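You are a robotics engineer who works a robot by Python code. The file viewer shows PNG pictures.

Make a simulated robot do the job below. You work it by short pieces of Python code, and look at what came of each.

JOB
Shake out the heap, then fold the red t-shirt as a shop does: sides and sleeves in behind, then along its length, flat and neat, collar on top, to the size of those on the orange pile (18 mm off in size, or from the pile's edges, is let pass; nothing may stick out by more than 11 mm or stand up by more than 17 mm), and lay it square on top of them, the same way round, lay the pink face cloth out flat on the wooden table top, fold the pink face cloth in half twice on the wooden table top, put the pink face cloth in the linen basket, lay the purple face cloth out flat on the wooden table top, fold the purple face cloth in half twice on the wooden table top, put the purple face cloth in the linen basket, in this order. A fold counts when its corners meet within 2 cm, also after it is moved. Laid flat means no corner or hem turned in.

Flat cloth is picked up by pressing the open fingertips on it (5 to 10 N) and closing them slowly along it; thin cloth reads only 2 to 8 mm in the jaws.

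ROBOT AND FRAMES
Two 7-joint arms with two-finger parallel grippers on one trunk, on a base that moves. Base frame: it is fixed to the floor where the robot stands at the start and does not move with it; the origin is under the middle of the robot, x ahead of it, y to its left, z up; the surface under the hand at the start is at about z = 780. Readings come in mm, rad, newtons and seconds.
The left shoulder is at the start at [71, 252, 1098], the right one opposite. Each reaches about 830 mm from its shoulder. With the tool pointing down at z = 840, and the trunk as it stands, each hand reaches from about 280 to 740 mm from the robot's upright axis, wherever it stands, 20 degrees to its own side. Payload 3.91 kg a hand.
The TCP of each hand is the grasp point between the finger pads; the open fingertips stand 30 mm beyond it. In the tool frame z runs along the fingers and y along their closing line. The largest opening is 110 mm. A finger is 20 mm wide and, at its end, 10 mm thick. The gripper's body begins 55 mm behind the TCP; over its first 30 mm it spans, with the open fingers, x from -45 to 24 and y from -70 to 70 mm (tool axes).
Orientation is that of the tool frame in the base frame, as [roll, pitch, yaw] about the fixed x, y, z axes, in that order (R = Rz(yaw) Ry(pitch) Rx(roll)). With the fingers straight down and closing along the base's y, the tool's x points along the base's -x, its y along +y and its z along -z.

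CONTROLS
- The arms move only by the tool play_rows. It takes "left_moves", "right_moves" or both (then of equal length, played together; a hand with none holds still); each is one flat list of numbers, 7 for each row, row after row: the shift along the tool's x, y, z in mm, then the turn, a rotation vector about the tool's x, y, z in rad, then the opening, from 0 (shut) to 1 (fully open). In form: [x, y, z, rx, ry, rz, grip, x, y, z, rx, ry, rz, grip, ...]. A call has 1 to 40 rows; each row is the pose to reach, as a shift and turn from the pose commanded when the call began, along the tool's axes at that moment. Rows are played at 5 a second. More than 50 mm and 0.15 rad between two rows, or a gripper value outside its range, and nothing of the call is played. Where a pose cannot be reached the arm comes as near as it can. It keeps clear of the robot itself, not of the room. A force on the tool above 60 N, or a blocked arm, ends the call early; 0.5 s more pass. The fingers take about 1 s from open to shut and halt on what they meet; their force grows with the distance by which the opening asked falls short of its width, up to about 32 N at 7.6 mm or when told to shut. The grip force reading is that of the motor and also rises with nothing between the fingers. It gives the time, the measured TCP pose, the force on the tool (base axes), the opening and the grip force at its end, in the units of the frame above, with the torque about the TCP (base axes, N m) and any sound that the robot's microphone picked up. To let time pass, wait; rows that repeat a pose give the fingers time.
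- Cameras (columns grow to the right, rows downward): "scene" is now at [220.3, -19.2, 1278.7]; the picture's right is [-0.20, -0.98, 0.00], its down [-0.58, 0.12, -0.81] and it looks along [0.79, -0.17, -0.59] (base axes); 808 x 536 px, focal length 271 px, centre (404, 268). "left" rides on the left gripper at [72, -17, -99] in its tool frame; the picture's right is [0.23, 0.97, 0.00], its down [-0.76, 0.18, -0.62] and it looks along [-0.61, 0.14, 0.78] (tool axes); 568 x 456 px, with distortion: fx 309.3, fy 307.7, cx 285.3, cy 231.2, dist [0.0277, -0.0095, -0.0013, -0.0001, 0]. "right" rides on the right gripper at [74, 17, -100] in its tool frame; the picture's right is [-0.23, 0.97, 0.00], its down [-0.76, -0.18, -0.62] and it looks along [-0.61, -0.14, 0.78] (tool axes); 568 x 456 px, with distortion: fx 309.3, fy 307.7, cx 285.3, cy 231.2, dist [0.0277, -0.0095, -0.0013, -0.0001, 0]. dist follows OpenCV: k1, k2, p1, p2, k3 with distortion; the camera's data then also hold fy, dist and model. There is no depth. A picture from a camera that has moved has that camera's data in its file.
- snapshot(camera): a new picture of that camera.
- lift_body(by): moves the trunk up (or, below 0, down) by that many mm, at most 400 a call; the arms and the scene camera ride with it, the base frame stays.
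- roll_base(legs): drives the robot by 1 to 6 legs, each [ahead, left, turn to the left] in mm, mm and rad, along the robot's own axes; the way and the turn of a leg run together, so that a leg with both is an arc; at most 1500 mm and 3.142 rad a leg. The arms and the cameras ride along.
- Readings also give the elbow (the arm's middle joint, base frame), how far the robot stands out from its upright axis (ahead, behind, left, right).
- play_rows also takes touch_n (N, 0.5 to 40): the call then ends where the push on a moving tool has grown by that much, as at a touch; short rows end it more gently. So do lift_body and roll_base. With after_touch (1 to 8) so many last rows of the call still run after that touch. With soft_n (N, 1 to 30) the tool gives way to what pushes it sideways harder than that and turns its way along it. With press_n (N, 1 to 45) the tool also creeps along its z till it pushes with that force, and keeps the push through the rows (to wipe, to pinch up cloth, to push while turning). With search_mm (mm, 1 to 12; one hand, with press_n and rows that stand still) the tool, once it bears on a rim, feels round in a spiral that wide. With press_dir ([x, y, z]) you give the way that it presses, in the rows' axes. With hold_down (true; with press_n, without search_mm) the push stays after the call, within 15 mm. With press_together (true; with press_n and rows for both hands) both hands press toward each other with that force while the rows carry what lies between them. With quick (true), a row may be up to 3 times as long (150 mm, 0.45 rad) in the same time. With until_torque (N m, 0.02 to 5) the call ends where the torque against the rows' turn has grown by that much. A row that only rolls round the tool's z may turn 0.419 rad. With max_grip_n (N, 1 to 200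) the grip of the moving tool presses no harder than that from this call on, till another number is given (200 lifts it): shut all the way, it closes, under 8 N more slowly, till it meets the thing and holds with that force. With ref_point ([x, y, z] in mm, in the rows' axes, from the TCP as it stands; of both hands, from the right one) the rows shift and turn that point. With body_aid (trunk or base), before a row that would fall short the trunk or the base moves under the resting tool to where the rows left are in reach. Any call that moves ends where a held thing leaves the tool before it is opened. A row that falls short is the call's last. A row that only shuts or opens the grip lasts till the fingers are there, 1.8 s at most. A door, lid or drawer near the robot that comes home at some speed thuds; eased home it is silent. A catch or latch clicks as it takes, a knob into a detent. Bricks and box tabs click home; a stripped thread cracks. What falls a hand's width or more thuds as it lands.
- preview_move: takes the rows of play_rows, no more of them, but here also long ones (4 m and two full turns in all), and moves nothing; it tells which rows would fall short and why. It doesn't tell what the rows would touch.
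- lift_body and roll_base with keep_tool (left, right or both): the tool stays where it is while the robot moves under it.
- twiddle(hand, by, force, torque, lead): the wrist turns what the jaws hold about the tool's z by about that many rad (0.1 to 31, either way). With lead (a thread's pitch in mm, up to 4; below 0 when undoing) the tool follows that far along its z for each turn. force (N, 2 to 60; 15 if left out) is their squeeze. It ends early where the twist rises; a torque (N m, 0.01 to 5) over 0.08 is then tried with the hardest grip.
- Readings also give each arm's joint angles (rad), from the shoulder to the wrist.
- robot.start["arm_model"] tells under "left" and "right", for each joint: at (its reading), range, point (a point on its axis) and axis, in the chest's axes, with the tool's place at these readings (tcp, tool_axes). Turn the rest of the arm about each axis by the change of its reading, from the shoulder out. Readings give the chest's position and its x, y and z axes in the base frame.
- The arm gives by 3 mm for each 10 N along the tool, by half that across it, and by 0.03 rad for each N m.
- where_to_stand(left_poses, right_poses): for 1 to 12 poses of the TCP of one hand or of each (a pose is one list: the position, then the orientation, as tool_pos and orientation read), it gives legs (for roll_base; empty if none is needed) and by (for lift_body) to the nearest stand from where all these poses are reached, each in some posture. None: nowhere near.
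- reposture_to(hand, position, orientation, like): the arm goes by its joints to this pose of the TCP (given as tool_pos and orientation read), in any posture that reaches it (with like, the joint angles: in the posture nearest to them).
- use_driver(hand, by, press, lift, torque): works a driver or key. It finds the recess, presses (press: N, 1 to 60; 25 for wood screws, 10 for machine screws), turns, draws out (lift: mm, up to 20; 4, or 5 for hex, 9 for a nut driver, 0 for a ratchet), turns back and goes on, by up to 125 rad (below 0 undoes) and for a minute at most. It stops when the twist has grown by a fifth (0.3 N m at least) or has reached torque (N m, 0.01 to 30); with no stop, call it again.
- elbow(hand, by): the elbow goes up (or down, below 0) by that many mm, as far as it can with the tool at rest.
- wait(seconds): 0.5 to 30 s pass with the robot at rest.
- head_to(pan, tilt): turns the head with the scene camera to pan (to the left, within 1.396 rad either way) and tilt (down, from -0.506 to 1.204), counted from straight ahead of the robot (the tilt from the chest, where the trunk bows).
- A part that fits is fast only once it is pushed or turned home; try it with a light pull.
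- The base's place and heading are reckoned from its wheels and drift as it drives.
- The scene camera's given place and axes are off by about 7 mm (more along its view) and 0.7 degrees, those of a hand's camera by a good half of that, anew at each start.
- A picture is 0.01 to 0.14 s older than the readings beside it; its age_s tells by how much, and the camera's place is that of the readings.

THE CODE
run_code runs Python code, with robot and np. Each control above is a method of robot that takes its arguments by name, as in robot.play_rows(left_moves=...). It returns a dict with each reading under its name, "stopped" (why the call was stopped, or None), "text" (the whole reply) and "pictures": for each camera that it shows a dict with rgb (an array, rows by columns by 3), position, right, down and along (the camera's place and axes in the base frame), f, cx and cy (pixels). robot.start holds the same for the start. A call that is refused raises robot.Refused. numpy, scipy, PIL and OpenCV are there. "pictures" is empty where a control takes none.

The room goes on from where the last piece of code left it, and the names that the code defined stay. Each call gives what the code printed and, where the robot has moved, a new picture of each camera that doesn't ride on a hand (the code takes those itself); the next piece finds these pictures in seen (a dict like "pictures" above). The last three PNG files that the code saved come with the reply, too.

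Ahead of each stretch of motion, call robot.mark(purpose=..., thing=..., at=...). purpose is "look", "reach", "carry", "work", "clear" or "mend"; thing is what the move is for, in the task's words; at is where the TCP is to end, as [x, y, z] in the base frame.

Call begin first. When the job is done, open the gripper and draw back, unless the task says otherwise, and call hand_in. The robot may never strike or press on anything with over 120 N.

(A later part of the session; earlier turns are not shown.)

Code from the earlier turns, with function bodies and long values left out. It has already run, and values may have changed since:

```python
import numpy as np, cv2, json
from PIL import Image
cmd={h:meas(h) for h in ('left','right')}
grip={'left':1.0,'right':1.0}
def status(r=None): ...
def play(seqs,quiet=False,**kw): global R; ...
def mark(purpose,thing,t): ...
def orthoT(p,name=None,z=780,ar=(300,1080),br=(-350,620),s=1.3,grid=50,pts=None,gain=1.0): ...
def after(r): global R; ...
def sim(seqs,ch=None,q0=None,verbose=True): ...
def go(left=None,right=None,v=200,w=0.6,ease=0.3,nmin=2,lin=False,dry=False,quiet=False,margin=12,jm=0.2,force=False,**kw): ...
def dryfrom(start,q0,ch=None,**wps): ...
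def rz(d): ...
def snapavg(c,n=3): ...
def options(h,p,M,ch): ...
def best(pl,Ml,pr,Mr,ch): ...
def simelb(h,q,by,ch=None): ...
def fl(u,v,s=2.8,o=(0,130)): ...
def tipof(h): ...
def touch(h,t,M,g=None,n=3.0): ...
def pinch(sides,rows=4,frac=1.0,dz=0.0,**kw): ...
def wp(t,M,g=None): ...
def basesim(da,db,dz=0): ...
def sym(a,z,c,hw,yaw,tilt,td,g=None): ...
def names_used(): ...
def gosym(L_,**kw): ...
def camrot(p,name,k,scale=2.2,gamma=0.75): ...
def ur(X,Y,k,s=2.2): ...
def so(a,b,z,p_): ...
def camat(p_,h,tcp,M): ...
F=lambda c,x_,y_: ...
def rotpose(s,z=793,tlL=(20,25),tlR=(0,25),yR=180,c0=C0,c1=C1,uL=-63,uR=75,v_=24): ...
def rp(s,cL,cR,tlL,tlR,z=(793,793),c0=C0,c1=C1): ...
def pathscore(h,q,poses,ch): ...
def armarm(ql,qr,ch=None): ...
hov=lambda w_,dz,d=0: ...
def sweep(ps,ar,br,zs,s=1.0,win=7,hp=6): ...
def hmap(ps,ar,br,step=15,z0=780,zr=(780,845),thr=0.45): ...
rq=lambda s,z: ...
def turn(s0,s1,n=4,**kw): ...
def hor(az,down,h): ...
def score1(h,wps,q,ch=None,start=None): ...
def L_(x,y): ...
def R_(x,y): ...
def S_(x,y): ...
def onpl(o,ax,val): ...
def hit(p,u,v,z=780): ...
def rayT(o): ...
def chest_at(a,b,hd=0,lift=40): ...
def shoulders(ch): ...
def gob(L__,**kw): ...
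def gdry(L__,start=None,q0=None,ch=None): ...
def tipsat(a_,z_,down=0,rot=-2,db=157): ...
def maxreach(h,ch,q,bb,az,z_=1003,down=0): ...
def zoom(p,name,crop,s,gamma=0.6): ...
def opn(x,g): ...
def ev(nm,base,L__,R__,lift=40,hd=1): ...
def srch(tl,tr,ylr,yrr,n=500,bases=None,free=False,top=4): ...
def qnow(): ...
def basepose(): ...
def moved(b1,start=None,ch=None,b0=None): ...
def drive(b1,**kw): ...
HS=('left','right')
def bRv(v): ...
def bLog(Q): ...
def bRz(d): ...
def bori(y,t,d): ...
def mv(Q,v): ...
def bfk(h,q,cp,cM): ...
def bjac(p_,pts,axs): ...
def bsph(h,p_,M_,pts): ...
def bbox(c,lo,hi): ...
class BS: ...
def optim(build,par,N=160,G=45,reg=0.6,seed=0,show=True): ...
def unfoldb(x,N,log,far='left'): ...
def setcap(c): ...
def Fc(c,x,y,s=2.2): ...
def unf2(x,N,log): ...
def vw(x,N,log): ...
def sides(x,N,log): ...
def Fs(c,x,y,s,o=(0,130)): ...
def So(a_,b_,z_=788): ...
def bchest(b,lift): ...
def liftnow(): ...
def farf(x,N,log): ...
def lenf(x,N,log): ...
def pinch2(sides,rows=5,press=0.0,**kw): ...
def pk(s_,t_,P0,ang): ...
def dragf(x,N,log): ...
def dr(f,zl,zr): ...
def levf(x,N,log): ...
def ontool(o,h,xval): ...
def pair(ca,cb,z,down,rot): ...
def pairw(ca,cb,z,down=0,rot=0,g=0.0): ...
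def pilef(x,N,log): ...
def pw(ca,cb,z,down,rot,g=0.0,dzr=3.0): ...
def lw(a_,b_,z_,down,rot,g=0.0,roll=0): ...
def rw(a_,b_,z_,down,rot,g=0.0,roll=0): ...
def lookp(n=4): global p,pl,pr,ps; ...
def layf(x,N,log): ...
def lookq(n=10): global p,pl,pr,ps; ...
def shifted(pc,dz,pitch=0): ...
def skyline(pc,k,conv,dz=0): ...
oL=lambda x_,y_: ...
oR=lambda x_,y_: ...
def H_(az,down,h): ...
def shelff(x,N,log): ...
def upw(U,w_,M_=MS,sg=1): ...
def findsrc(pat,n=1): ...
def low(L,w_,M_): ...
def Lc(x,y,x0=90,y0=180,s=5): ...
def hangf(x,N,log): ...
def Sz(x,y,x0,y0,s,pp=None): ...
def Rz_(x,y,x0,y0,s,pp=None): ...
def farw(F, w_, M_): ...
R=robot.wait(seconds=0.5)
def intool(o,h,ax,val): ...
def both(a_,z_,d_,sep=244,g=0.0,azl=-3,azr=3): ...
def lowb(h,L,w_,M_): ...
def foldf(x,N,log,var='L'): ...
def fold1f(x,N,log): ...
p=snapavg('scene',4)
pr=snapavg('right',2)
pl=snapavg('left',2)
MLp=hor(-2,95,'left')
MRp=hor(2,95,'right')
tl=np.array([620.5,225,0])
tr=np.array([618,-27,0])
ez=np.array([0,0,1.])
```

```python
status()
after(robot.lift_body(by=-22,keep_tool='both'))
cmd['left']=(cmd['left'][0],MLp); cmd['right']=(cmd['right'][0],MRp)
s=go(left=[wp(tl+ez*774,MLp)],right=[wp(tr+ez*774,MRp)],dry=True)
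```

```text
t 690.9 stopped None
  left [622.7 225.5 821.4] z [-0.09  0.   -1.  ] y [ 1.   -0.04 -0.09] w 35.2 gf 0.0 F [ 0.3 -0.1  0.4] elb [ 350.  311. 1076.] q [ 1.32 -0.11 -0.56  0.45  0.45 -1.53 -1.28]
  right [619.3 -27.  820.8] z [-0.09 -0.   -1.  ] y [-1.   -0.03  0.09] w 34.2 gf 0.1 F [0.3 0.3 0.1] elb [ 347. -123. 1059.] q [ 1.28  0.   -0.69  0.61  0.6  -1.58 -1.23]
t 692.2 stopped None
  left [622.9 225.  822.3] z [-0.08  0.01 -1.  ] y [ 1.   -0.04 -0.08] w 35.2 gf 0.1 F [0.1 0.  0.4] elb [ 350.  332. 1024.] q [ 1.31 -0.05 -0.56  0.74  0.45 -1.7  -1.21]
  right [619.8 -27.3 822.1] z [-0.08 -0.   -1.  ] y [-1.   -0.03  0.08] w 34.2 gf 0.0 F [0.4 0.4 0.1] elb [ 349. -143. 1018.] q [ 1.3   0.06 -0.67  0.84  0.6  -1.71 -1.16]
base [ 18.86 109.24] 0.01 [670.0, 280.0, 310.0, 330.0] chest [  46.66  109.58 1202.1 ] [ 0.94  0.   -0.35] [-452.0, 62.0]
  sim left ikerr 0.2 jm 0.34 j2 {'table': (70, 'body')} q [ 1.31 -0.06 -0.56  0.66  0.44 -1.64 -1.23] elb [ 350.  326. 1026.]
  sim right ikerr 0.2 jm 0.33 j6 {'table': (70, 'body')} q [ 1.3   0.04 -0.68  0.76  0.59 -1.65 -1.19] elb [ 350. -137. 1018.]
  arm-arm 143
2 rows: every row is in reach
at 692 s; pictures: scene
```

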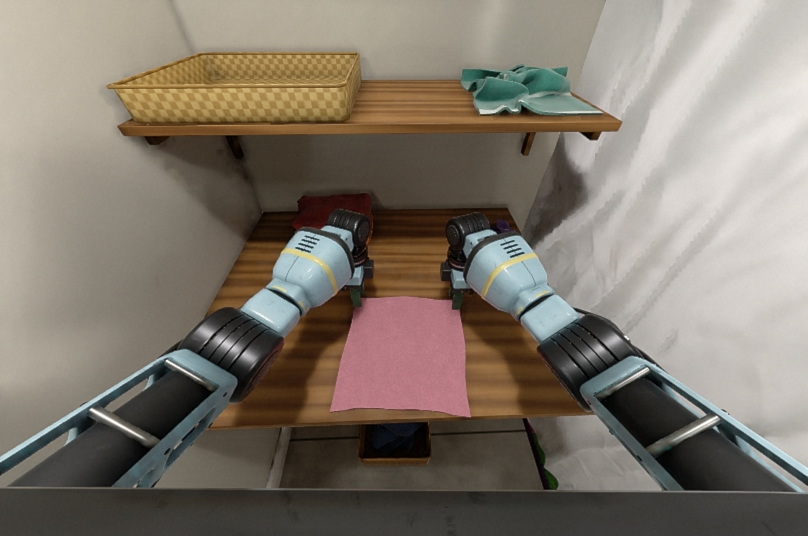

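```python
touch('left',tl+ez*774,MLp,n=4); touch('right',tr+ez*774,MRp,n=4)
status()
pr=snapavg('right',1); pl=snapavg('left',1)
def crop2(name='z.png',cl=(130,310,110,330),cr=(150,350,170,390),s=4,g=0.6):
    a1=np.rot90(pl['rgb'],1)[cl[2]+60:cl[3]+60,cl[0]-20:cl[1]]; a2=np.rot90(pr['rgb'],-1)[cr[2]:cr[3],cr[0]+10:cr[1]+10]
    im=np.concatenate([a1,a2],1); im=(255*(im/255.)**g).astype(np.uint8); Image.fromarray(cv2.resize(np.ascontiguousarray(im),None,fx=s,fy=s,interpolation=cv2.INTER_CUBIC)).save(name)
def Lq(x,y): return L_((110+x/4)*2.2,(170+y/4)*2.2)
def Rq(x,y): return R_((160+(x-800)/4)*2.2,(170+y/4)*2.2)
crop2()
```

```text
left joints allow a turn about the tool's z of: [1.92, -4.363]|stops so far: 6|stopped in row 4 (left hand): the force on the tool changed by as much as was asked; the commanded pose now lies on the row's line, as far along as the tool got
left touch at [620.57 225.17 783.61] F [ 0.1 -0.1  1.2] True
right joints allow a turn about the tool's z of: [4.538, -1.92]|stops so far: 6|stopped in row 4 (right hand): the force on the tool changed by as much as was asked; the commanded pose now lies on the row's line, as far along as the tool got
right touch at [617.27 -27.24 786.31] F [0.6 0.3 0.9] True
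t 694.7 stopped stopped in row 4 (right hand): the force on the tool changed by as much as was asked; the commanded pose now lies on the row's line, as far along as the tool got
  left [622.2 225.1 813.8] z [-0.09  0.   -1.  ] y [ 1.   -0.04 -0.09] w 35.2 gf 0.0 F [ 0.1 -0.2  0.6] elb [ 349.  330. 1023.] q [ 1.3  -0.05 -0.56  0.71  0.44 -1.68 -1.22]
  right [619.9 -27.2 816.2] z [-0.09 -0.   -1.  ] y [-1.   -0.03  0.09] w 34.2 gf 0.0 F [0.6 0.3 0.9] elb [ 350. -141. 1017.] q [ 1.29  0.06 -0.67  0.82  0.59 -1.69 -1.17]
at 695 s; pictures: scene, z.png
```

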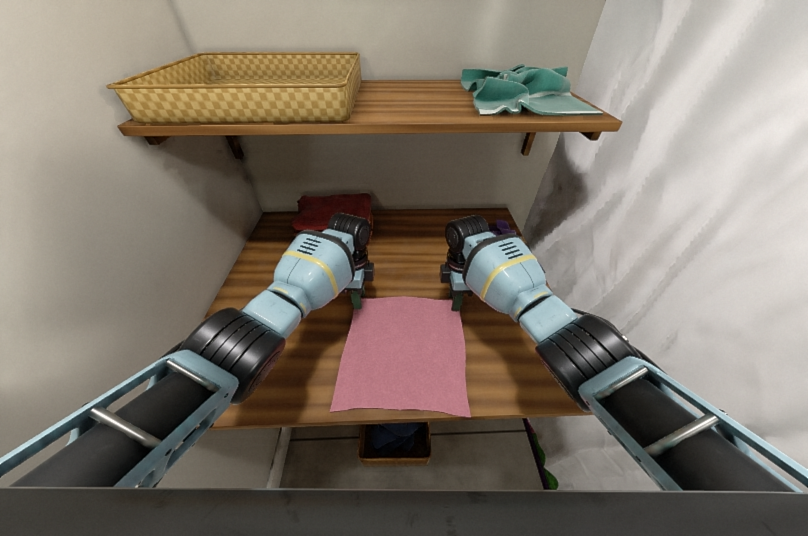

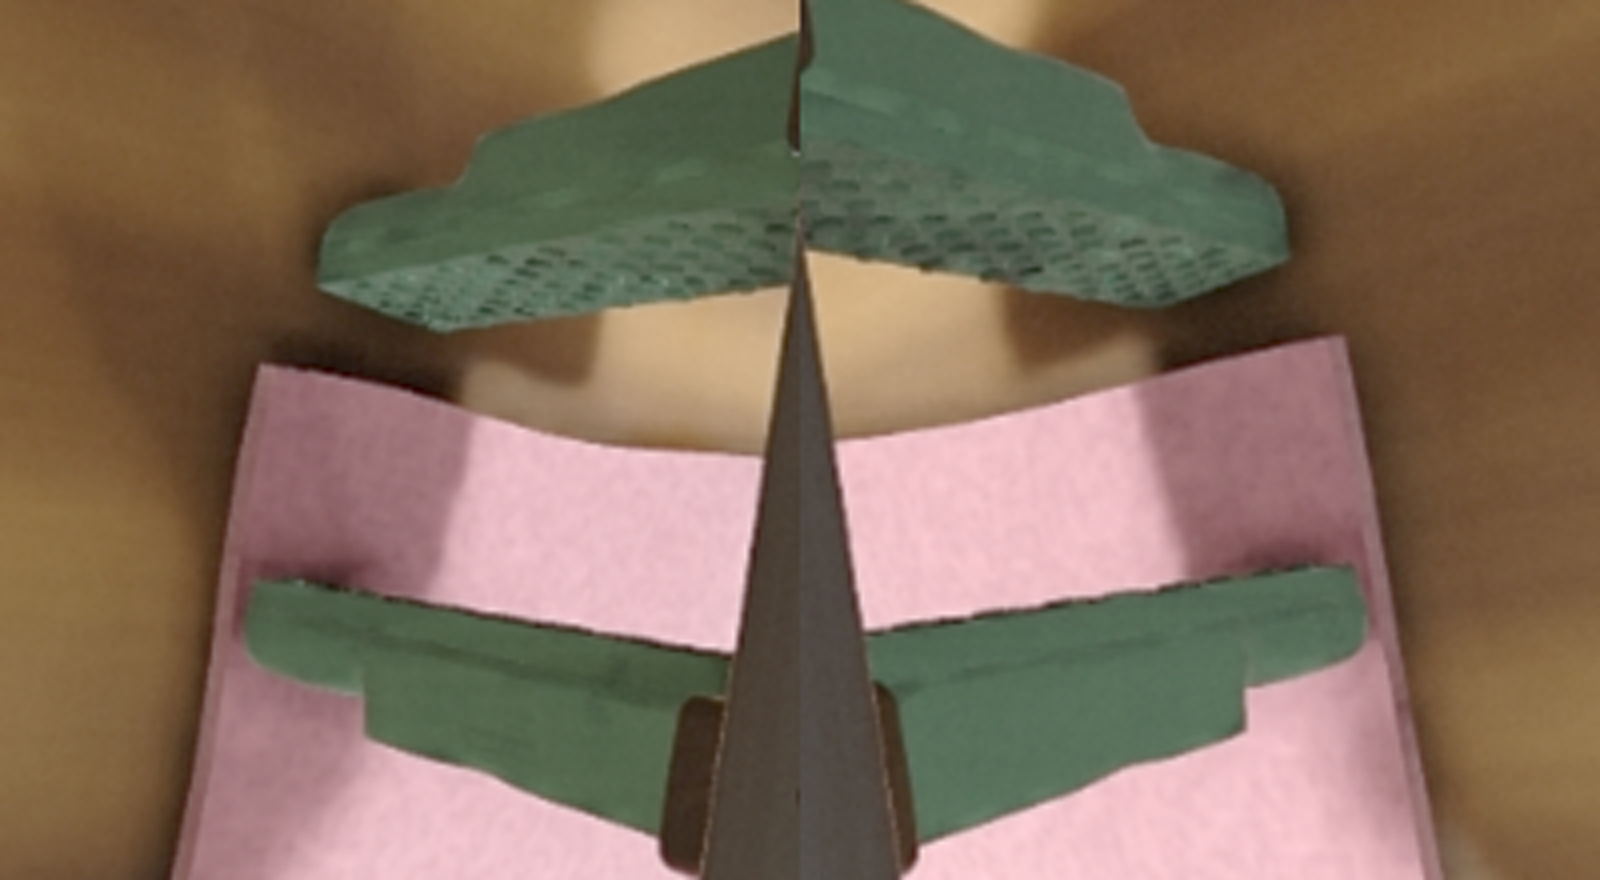

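```python
def pinch3(sides,press=2.0,rows=6,**kw):
    seqs={}
    for h,sg in sides.items():
        p_,M_=cmd[h]; w0=grip[h]*110; o=[(p_-ez*press,M_,grip[h])]; ws=list(np.linspace(w0,15,rows)[1:])+[0,0,0]
        for w_ in ws: f_=(w0-max(w_,6))/2; o.append((p_+sg*M_[:,1]*f_-ez*press,M_,w_/110))
        seqs[h]=o
    return play(seqs,**kw)
mark('work','pink face cloth',(608,225,813))
pinch3({'left':-1,'right':1},rows=5)
pr=snapavg('right',1); pl=snapavg('left',1); crop2()
```

```text
left joints allow a turn about the tool's z of: [1.92, -3.84]|right joints allow a turn about the tool's z of: [4.538, -1.92]|stops so far: 6
t 696.4 stopped None
  left [608.6 224.8 815.6] z [-0.08 -0.   -1.  ] y [ 1.   -0.04 -0.08] w 7.0 gf 8.0 F [ 1.8 -1.6  6.5] elb [ 337.  341. 1004.] q [ 1.24 -0.02 -0.56  0.86  0.44 -1.74 -1.18]
  right [605.7 -26.4 816.9] z [-0.08  0.   -1.  ] y [-1.   -0.03  0.08] w 6.0 gf 4.9 F [1.9 1.8 4.4] elb [ 340. -153. 1002.] q [ 1.24  0.09 -0.67  0.95  0.6  -1.74 -1.13]
at 696 s; pictures: scene, z.png
```

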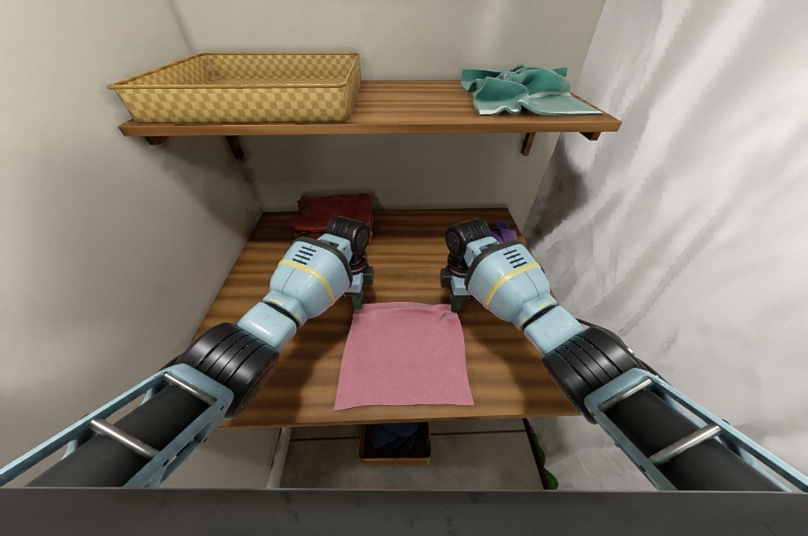

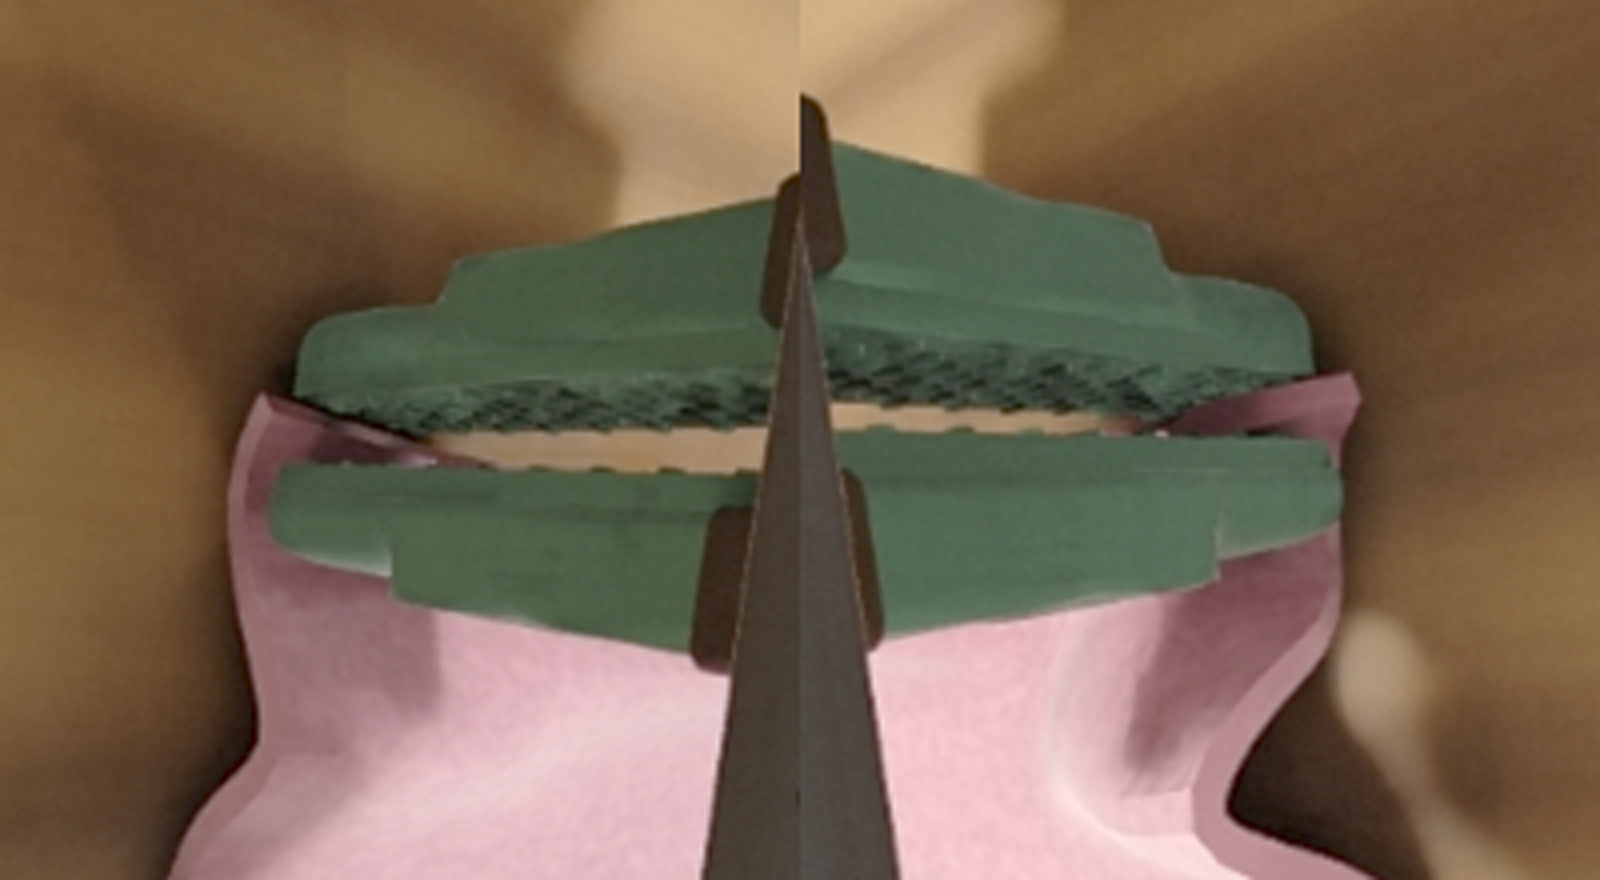

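```python
p=snapavg('scene',3)
orthoT(p,'o.png',z=784,ar=(300,750),br=(-120,340),s=2.2)
pr=snapavg('right',2); pl=snapavg('left',2)
camrot(pl,'l.png',1,2.2,0.75); camrot(pr,'r.png',-1,2.2,0.75)
print(R['left_grip_width'],R['right_grip_width'])
```

```text
7.0 6.0
at 696 s; pictures: o.png, l.png, r.png
```

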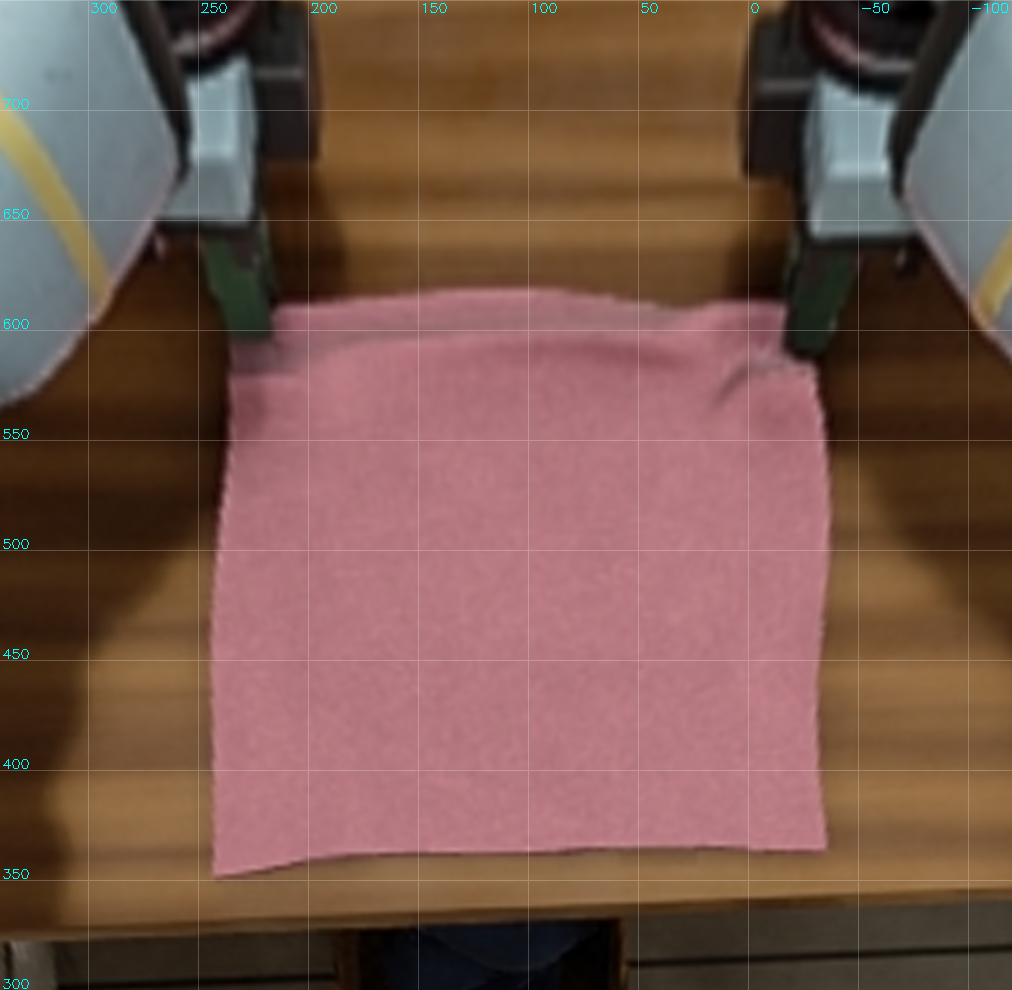

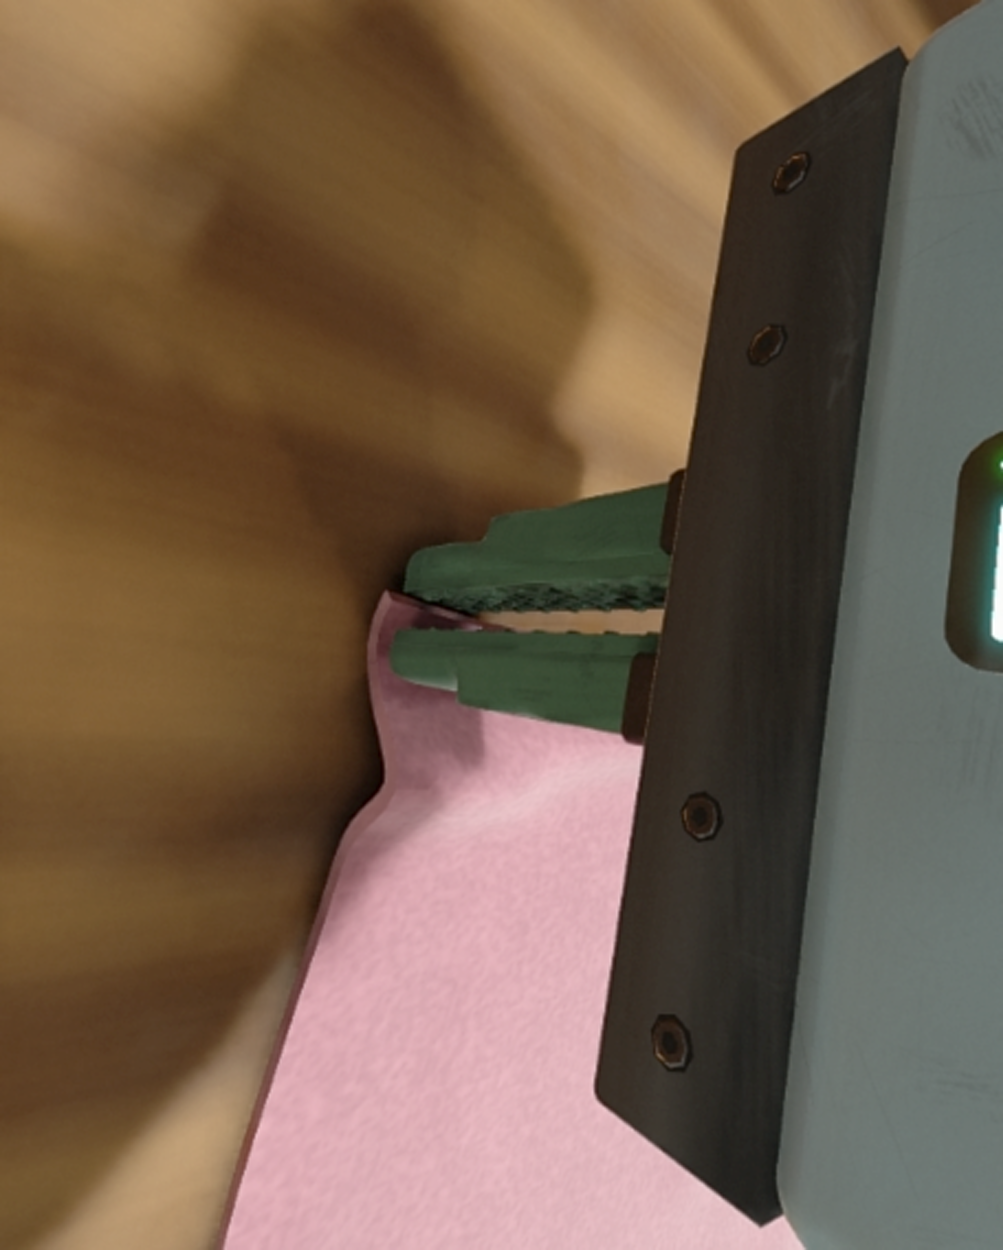

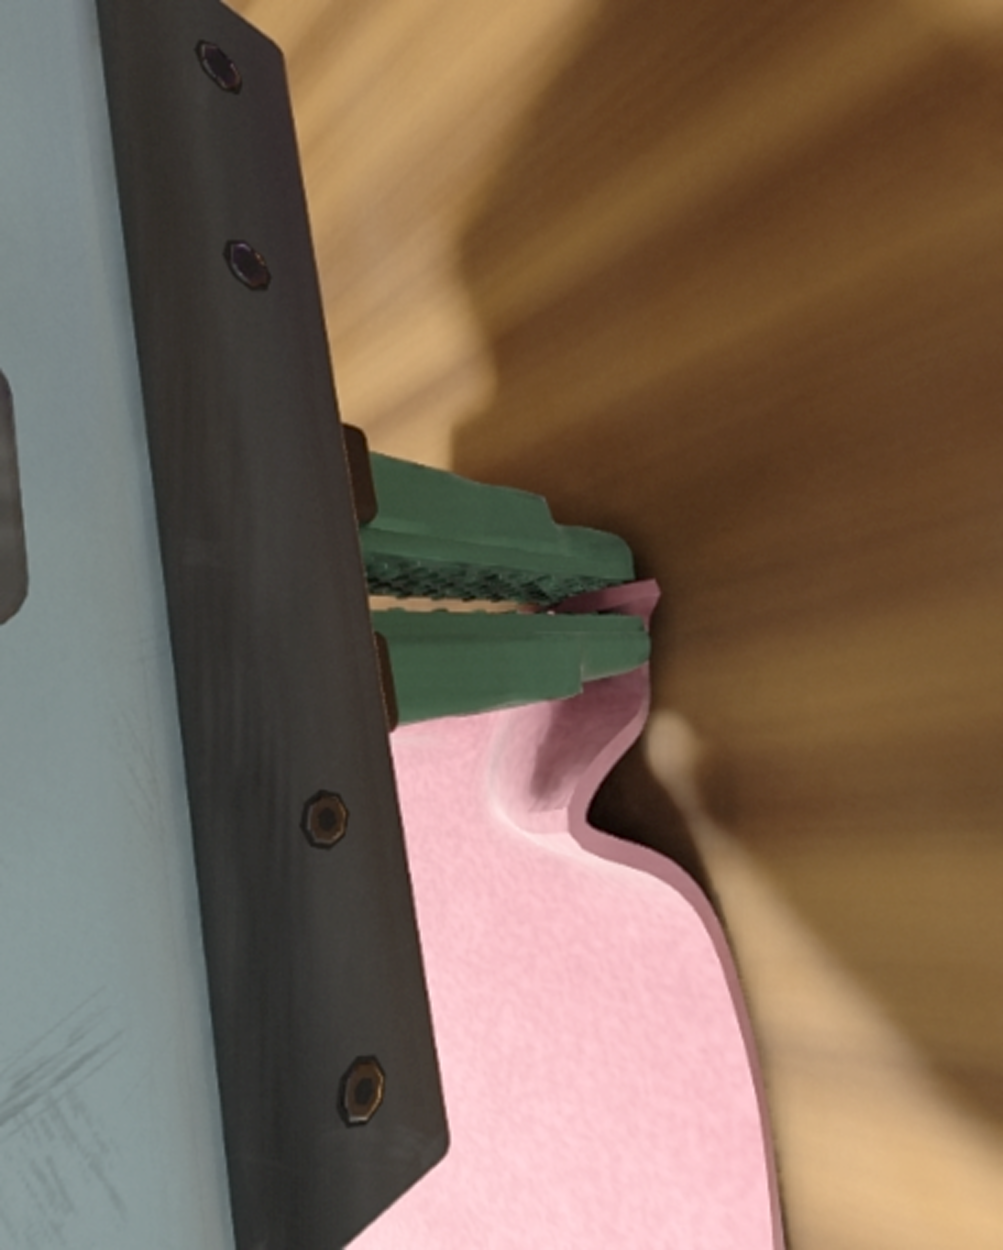

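```python
R=robot.wait(seconds=0.5); status()
pr=snapavg('right',2); pl=snapavg('left',2); crop2()
```

```text
t 696.9 stopped None
  left [608.6 224.8 815.6] z [-0.08 -0.   -1.  ] y [ 1.   -0.04 -0.08] w 7.0 gf 7.9 F [ 1.8 -1.8  6.3] elb [ 337.  341. 1004.] q [ 1.24 -0.02 -0.56  0.86  0.44 -1.74 -1.18]
  right [605.7 -26.4 816.9] z [-0.08  0.   -1.  ] y [-1.   -0.03  0.08] w 6.0 gf 4.0 F [1.9 1.9 4.5] elb [ 340. -153. 1002.] q [ 1.24  0.09 -0.67  0.95  0.6  -1.74 -1.13]
at 697 s; pictures: scene, z.png
```

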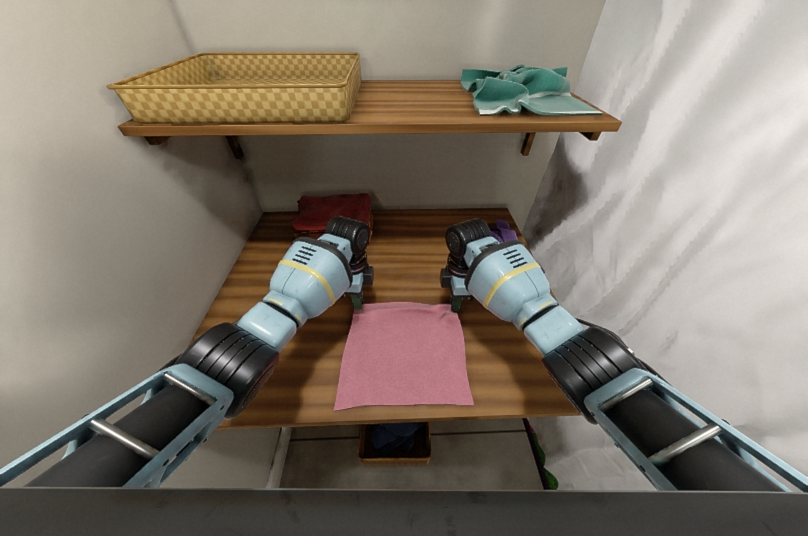

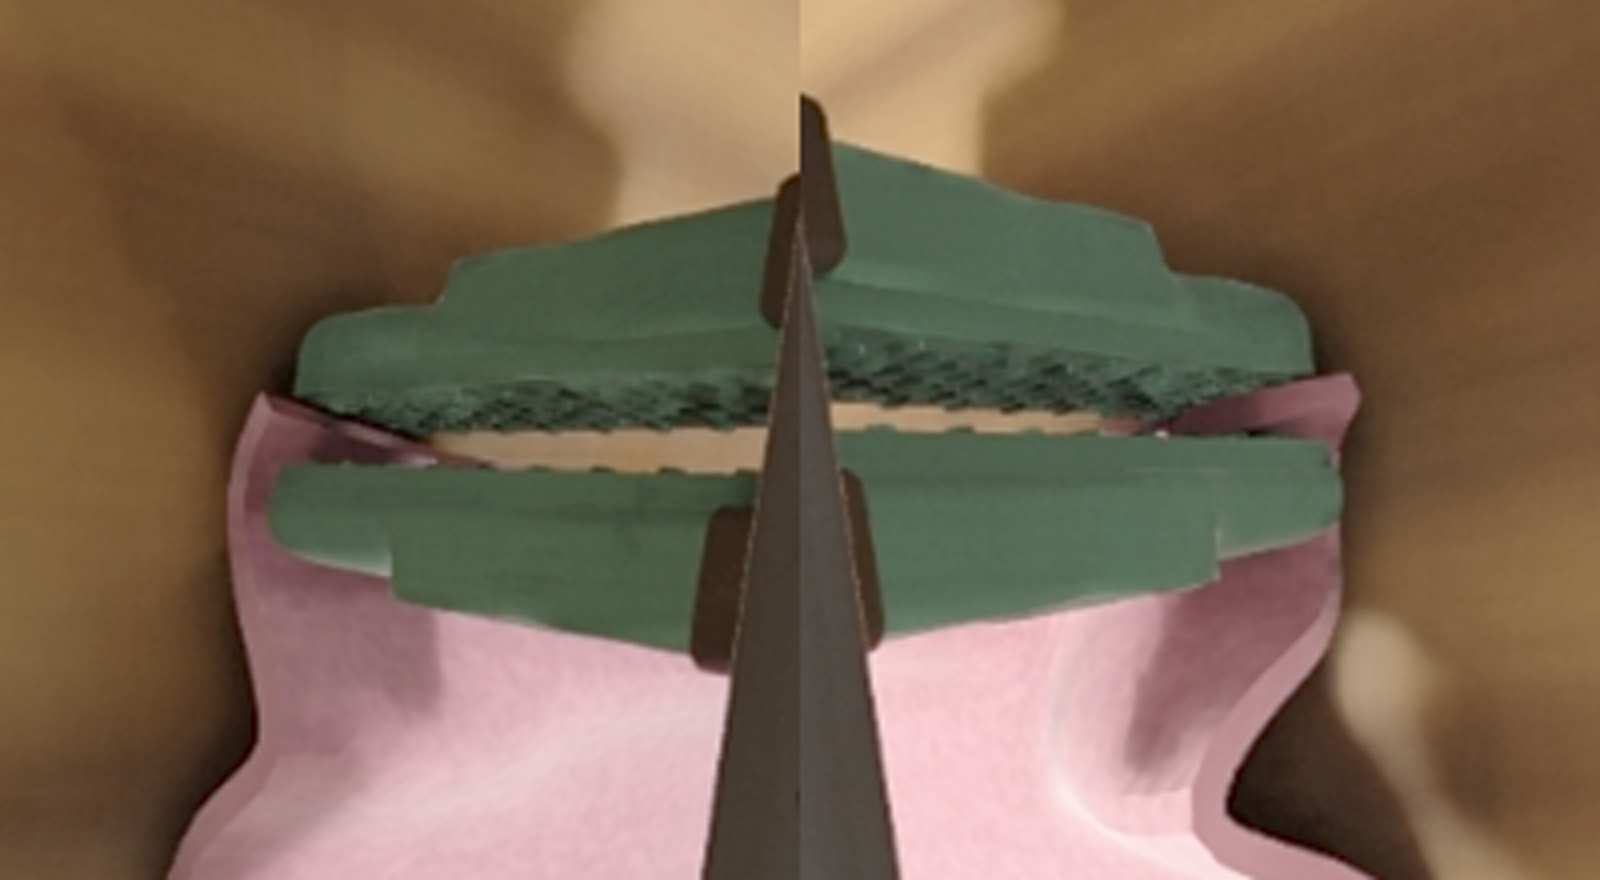

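```python
mark('work','pink face cloth',(597,225,842))
print(tipof('left'),tipof('right'))
go(left=[wp((603,224,795),hor(-2,92,'left'),0.0),wp((596,224,812),hor(-2,86,'left'),0.0)],right=[wp((600,-26,797),hor(2,92,'right'),0.0),wp((594,-26,814),hor(2,86,'right'),0.0)],v=50,quiet=True,margin=0); status()
pr=snapavg('right',2); pl=snapavg('left',2); crop2()
```

```text
[606.03 225.68 782.89] [602.73 -27.75 785.59]
left joints allow a turn about the tool's z of: [2.269, -2.443]|right joints allow a turn about the tool's z of: [3.142, -2.269]|stops so far: 6
t 698.4 stopped None
  left [593.  223.5 842.3] z [ 0.07 -0.   -1.  ] y [ 1.   -0.04  0.07] w 2.5 gf 31.8 F [ 0.3 -0.6  0. ] elb [312. 366. 971.] q [ 1.11  0.06 -0.57  1.23  0.4  -1.8  -1.09]
  right [592.  -25.7 843.2] z [ 0.07  0.   -1.  ] y [-1.   -0.03 -0.07] w 3.0 gf 31.9 F [ 0.4  0.9 -0.2] elb [ 317. -182.  978.] q [ 1.14  0.18 -0.67  1.28  0.55 -1.77 -1.02]
at 698 s; pictures: scene, z.png
```

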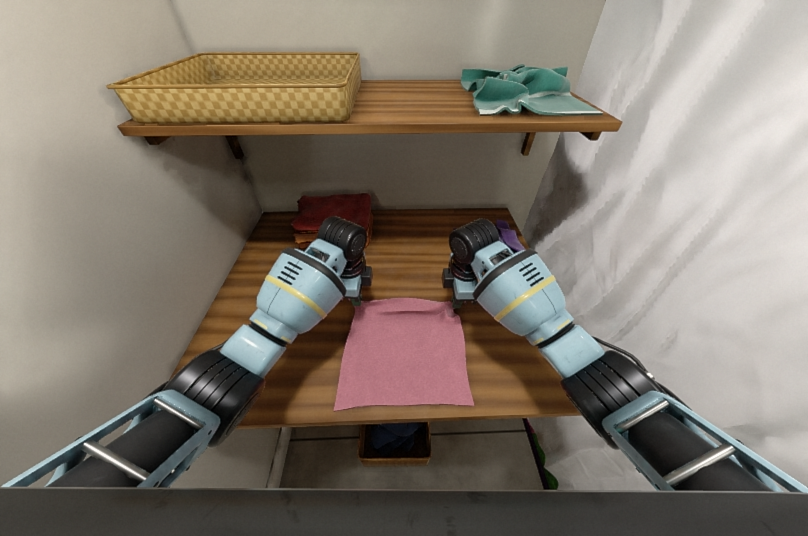

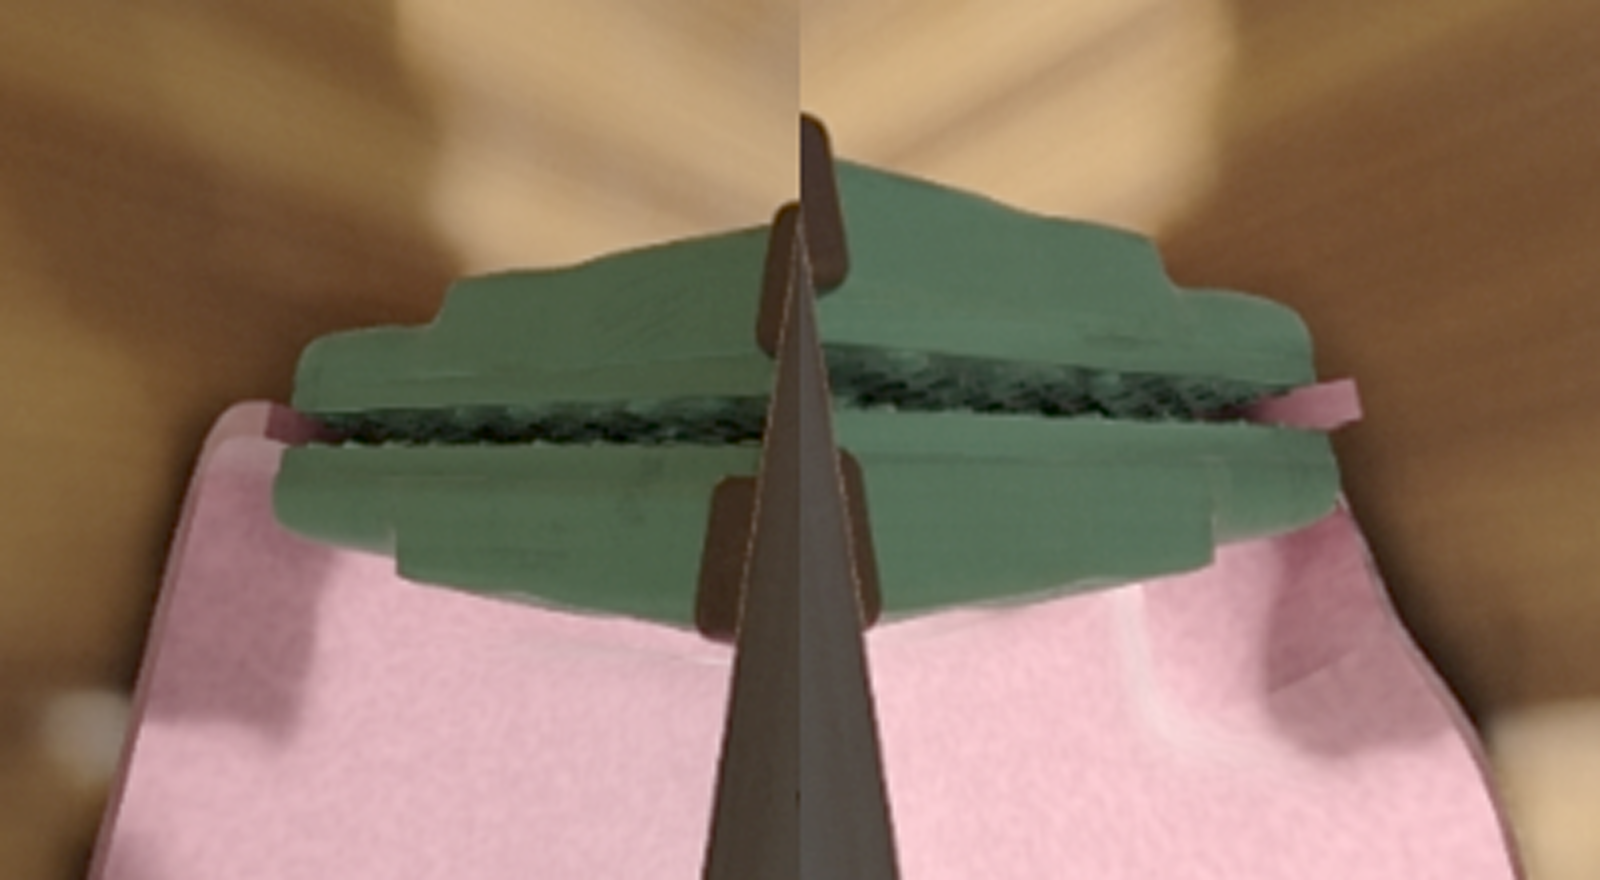

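```python
print('L corner',ontool(Lq(268,425),'left',14),'R corner',ontool(Rq(1357,400),'right',16))
def fpath(lst): 
    return [wp((a_,bl,z_),hor(azl,d_,'left'),0.0) for a_,z_,d_,bl,azl,da,br,azr in lst],[wp((a_+da,br,z_+2),hor(azr,d_,'right'),0.0) for a_,z_,d_,bl,azl,da,br,azr in lst]
Lw,Rw=fpath([(560,862,68,225,0,2,-24,0),(495,884,54,226,3,6,-22,-1),(430,862,45,227,5,10,-21,-2),(388,828,41,228,6,11,-20,-3),(370,813,40,229,6,11,-19,-3)])
s=go(left=Lw,right=Rw,v=150,dry=True)
st,q1=dryfrom({h:s[h][-1][:2] for h in HS},sim(s,verbose=False)[1],left=[wp((357,229,798),hor(6,40,'left')),wp((335,229,815),hor(6,40,'left'))],right=[wp((368,-19,800),hor(-3,40,'right')),wp((345,-19,815),hor(-3,40,'right'))])
```

```text
L corner [14.  -2.5 19. ] R corner [16.  -0.6 30.9]
  sim left ikerr 0.3 jm 0.18 j6 {'wall': (40, 'elbow'), 'table': (78, 'body')} q [ 0.35  0.46 -1.05  2.31 -0.59 -1.56 -0.44] elb [ 77. 485. 885.]
  sim right ikerr 0.0 jm 0.22 j6 {'table': (73, 'body')} q [ 0.44  0.55 -1.09  2.33 -0.5  -1.55 -0.38] elb [ 106. -294.  900.]
  arm-arm 114
12 rows: every row is in reach
  sim left ikerr 0.0 jm 0.25 j4 {'wall': (34, 'elbow'), 'table': (77, 'body')} q [ 0.28  0.47 -1.11  2.36 -0.69 -1.58 -0.42] elb [ 54. 490. 887.]
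  sim right ikerr 0.0 jm 0.23 j4 {'table': (70, 'body')} q [ 0.37  0.57 -1.15  2.38 -0.6  -1.57 -0.36] elb [  83. -299.  900.]
  arm-arm 114
--
at 698 s; pictures: scene
```

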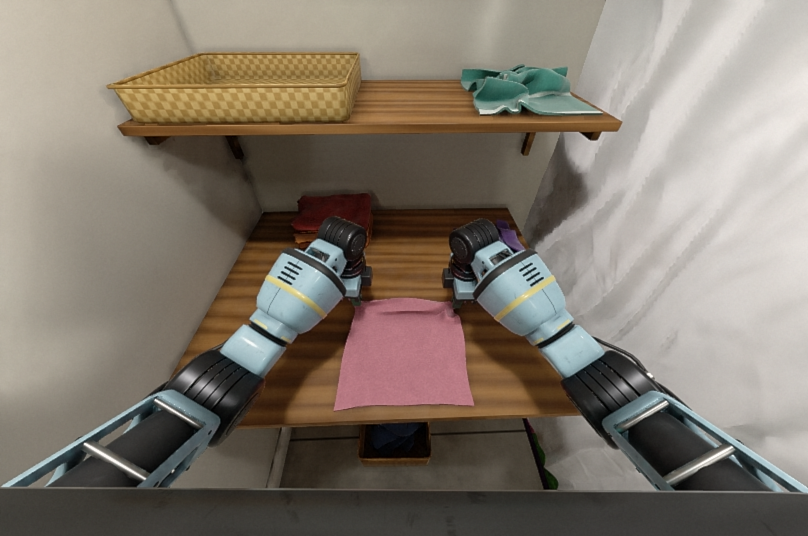

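```python
def fold2f(x,N,log,var):
    s=BS(N,log=log); o=np.zeros(N); s.j4=0.15; bn=basepose()
    s.move(((o+572,o+225,o+852),H_(o,o+68,'left')),((o+574,o-24,o+854),H_(o,o+68,'right')),n=3,score=False)
    s.base((x['ba'],o+bn[1],o+bn[2]),n=2)
    s.move(((o+360,o+229,o+800),H_(o,x['d1'],'left')),((o+370,o-19,o+800),H_(o,x['d1'],'right')),n=4)
    s.move(((o+335,o+229,o+835),H_(o,x['d1'],'left')),((o+345,o-19,o+835),H_(o,x['d1'],'right')),n=1)
    sg=1 if var=='L' else -1; cb=104
    def mv_(w_,idle=None,n=3): s.move(*((w_,idle) if var=='L' else (idle,w_)),n=n)
    idle=((x['ia'],cb-sg*x['ib'],x['iz']),H_(sg*x['iaz'],x['id'],'right' if var=='L' else 'left'))
    mv_(((o+400,o+cb+sg*40,o+860),(o-sg*45,o+22,o-sg*20)),idle,n=4)
    s.base((x['ba']+x['da'],x['bb'],x['hd']),n=2); s.base(None,lift=x['lf'],n=1)
    mv_(((o+415,o+cb-sg*118,o+825),(o,o+x['t2'],o)),n=4)
    mv_(((o+415,o+cb-sg*118,o+784),(o,o+x['t2'],o)),n=2)
    mv_(((o+415,o+cb,o+900),(o,o+25,o-sg*70)),n=4)
    mv_(((o+415,o+cb+sg*125,o+808),(o,x['t3'],o-sg*85)),n=4)
    mv_(((o+415,o+cb+sg*165,o+850),(o,x['t3'],o-sg*85)),n=1)
    if log: print({h:s.q[h][0].round(2) for h in HS})
    return s
f2par=dict(ba=(-150,-180,-100),da=(0,-60,60),bb=(109,68,220),hd=(0,-25,25),lf=(91,20,115),d1=(45,38,60),t2=(3,0,12),t3=(40,25,50),ia=(330,250,480),ib=(260,200,360),iz=(880,830,1000),iaz=(0,-30,30),id=(45,20,70))
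xL=optim(lambda x,N,log:fold2f(x,N,log,'L'),f2par,N=160,G=35,reg=0.6)
xR=optim(lambda x,N,log:fold2f(x,N,log,'R'),f2par,N=160,G=35,reg=0.6)
```

```text
score -11.2 min 3.6 {'ba': -180.0, 'da': -60.0, 'bb': 69.0, 'hd': -18.0, 'lf': 115.0, 'd1': 49.0, 't2': 9.0, 't3': 43.0, 'ia': 341.0, 'ib': 226.0, 'iz': 866.0, 'iaz': -18.0, 'id': 42.0}
  base {'ljm': 19, 'rjm': 25} Lelb [ 67. 399. 934.] Relb [  79. -219.  949.] tips [373. 225. 852.] [375. -24. 854.]
  move {'ljm': 37, 'rjm': 43} Lelb [ -6. 432. 897.] Relb [  18. -241.  914.] tips [360. 229. 800.] [370. -19. 800.]
  move {} Lelb [-11. 438. 896.] Relb [  14. -249.  915.] tips [335. 229. 835.] [345. -19. 835.]
  move {'ljm': 13} Lelb [ 66. 291. 940.] Relb [ -14. -287.  919.] tips [400. 144. 860.] [ 341. -122.  866.]
  base {'ljm': 13} Lelb [ 51. 163. 940.] Relb [-209. -360.  919.] tips [321. -83. 860.] [ 180. -316.  866.]
  base {'ljm': 13} Lelb [ 47. 166. 981.] Relb [-212. -358.  956.] tips [321. -83. 889.] [ 180. -316.  895.]
  move {'ljm': 2} Lelb [ 114.  140. 1072.] Relb [-212. -358.  955.] tips [415. -14. 825.] [ 180. -316.  895.]
  move {'ljm': -24} Lelb [ 133.  137. 1111.] Relb [-212. -358.  955.] tips [415. -14. 784.] [ 180. -316.  895.]
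  move {'ljm': -247, 'lik': -106} Lelb [ 189.  300. 1313.] Relb [-212. -358.  955.] tips [415. 104. 900.] [ 180. -316.  895.]
  move {'ljm': -241} Lelb [ 175.  413. 1176.] Relb [-212. -358.  955.] tips [415. 229. 808.] [ 180. -316.  895.]
  move {'ljm': -185} Lelb [ 167.  444. 1209.] Relb [-212. -358.  955.] tips [415. 269. 850.] [ 180. -316.  895.]
{'left': array([ 1.66,  0.7 ,  0.7 , -0.63,  0.14, -1.06, -0.48]), 'right': array([ 0.63,  0.51, -0.69,  2.03, -0.09, -1.55, -0.52])}
score -3.8 min 13.4 {'ba': -179.0, 'da': -60.0, 'bb': 157.0, 'hd': 17.0, 'lf': 115.0, 'd1': 47.0, 't2': 8.0, 't3': 44.0, 'ia': 360.0, 'ib': 204.0, 'iz': 850.0, 'iaz': -28.0, 'id': 37.0}
  base {'ljm': 19, 'rjm': 25} Lelb [ 68. 399. 934.] Relb [  80. -219.  949.] tips [374. 225. 852.] [376. -24. 854.]
  move {'ljm': 38, 'rjm': 44} Lelb [-10. 435. 895.] Relb [  14. -243.  912.] tips [360. 229. 800.] [370. -19. 800.]
  move {} Lelb [-15. 440. 894.] Relb [  10. -251.  913.] tips [335. 229. 835.] [345. -19. 835.]
  move {'rjm': 30} Lelb [-16. 419. 889.] Relb [  79. -106.  938.] tips [360. 308. 850.] [400.  64. 860.]
  base {'lwall': 24, 'rjm': 30} Lelb [-171.  500.  889.] Relb [ 69.  24. 938.] tips [222. 500. 850.] [329. 278. 860.]
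  base {'lwall': 25, 'rjm': 37} Lelb [-174.  500.  926.] Relb [ 63.  22. 979.] tips [222. 500. 879.] [329. 278. 889.]
  move {'lwall': 25, 'rjm': 15} Lelb [-174.  500.  926.] Relb [ 117.   68. 1066.] tips [222. 500. 879.] [415. 222. 825.]
  move {'lwall': 25, 'rjm': 4} Lelb [-174.  500.  926.] Relb [ 127.   75. 1090.] tips [222. 500. 879.] [415. 222. 784.]
  move {'lwall': 25, 'rjm': 13, 'rik': 9} Lelb [-174.  500.  926.] Relb [ 96. -21. 994.] tips [222. 500. 879.] [415. 104. 900.]
  move {'lwall': 25, 'rjm': 19} Lelb [-174.  500.  926.] Relb [ 101. -108.  996.] tips [222. 500. 879.] [415. -21. 808.]
  move {'lwall': 25, 'rjm': 13} Lelb [-174.  500.  926.] Relb [ 105. -128. 1003.] tips [222. 500. 879.] [415. -61. 850.]
{'left': array([ 0.61,  0.23, -0.67,  1.83, -0.44, -1.55, -0.49]), 'right': array([ 0.94,  0.33,  0.48,  0.94,  0.7 , -1.79, -0.15])}
at 698 s; pictures: none, as the robot has not moved
```

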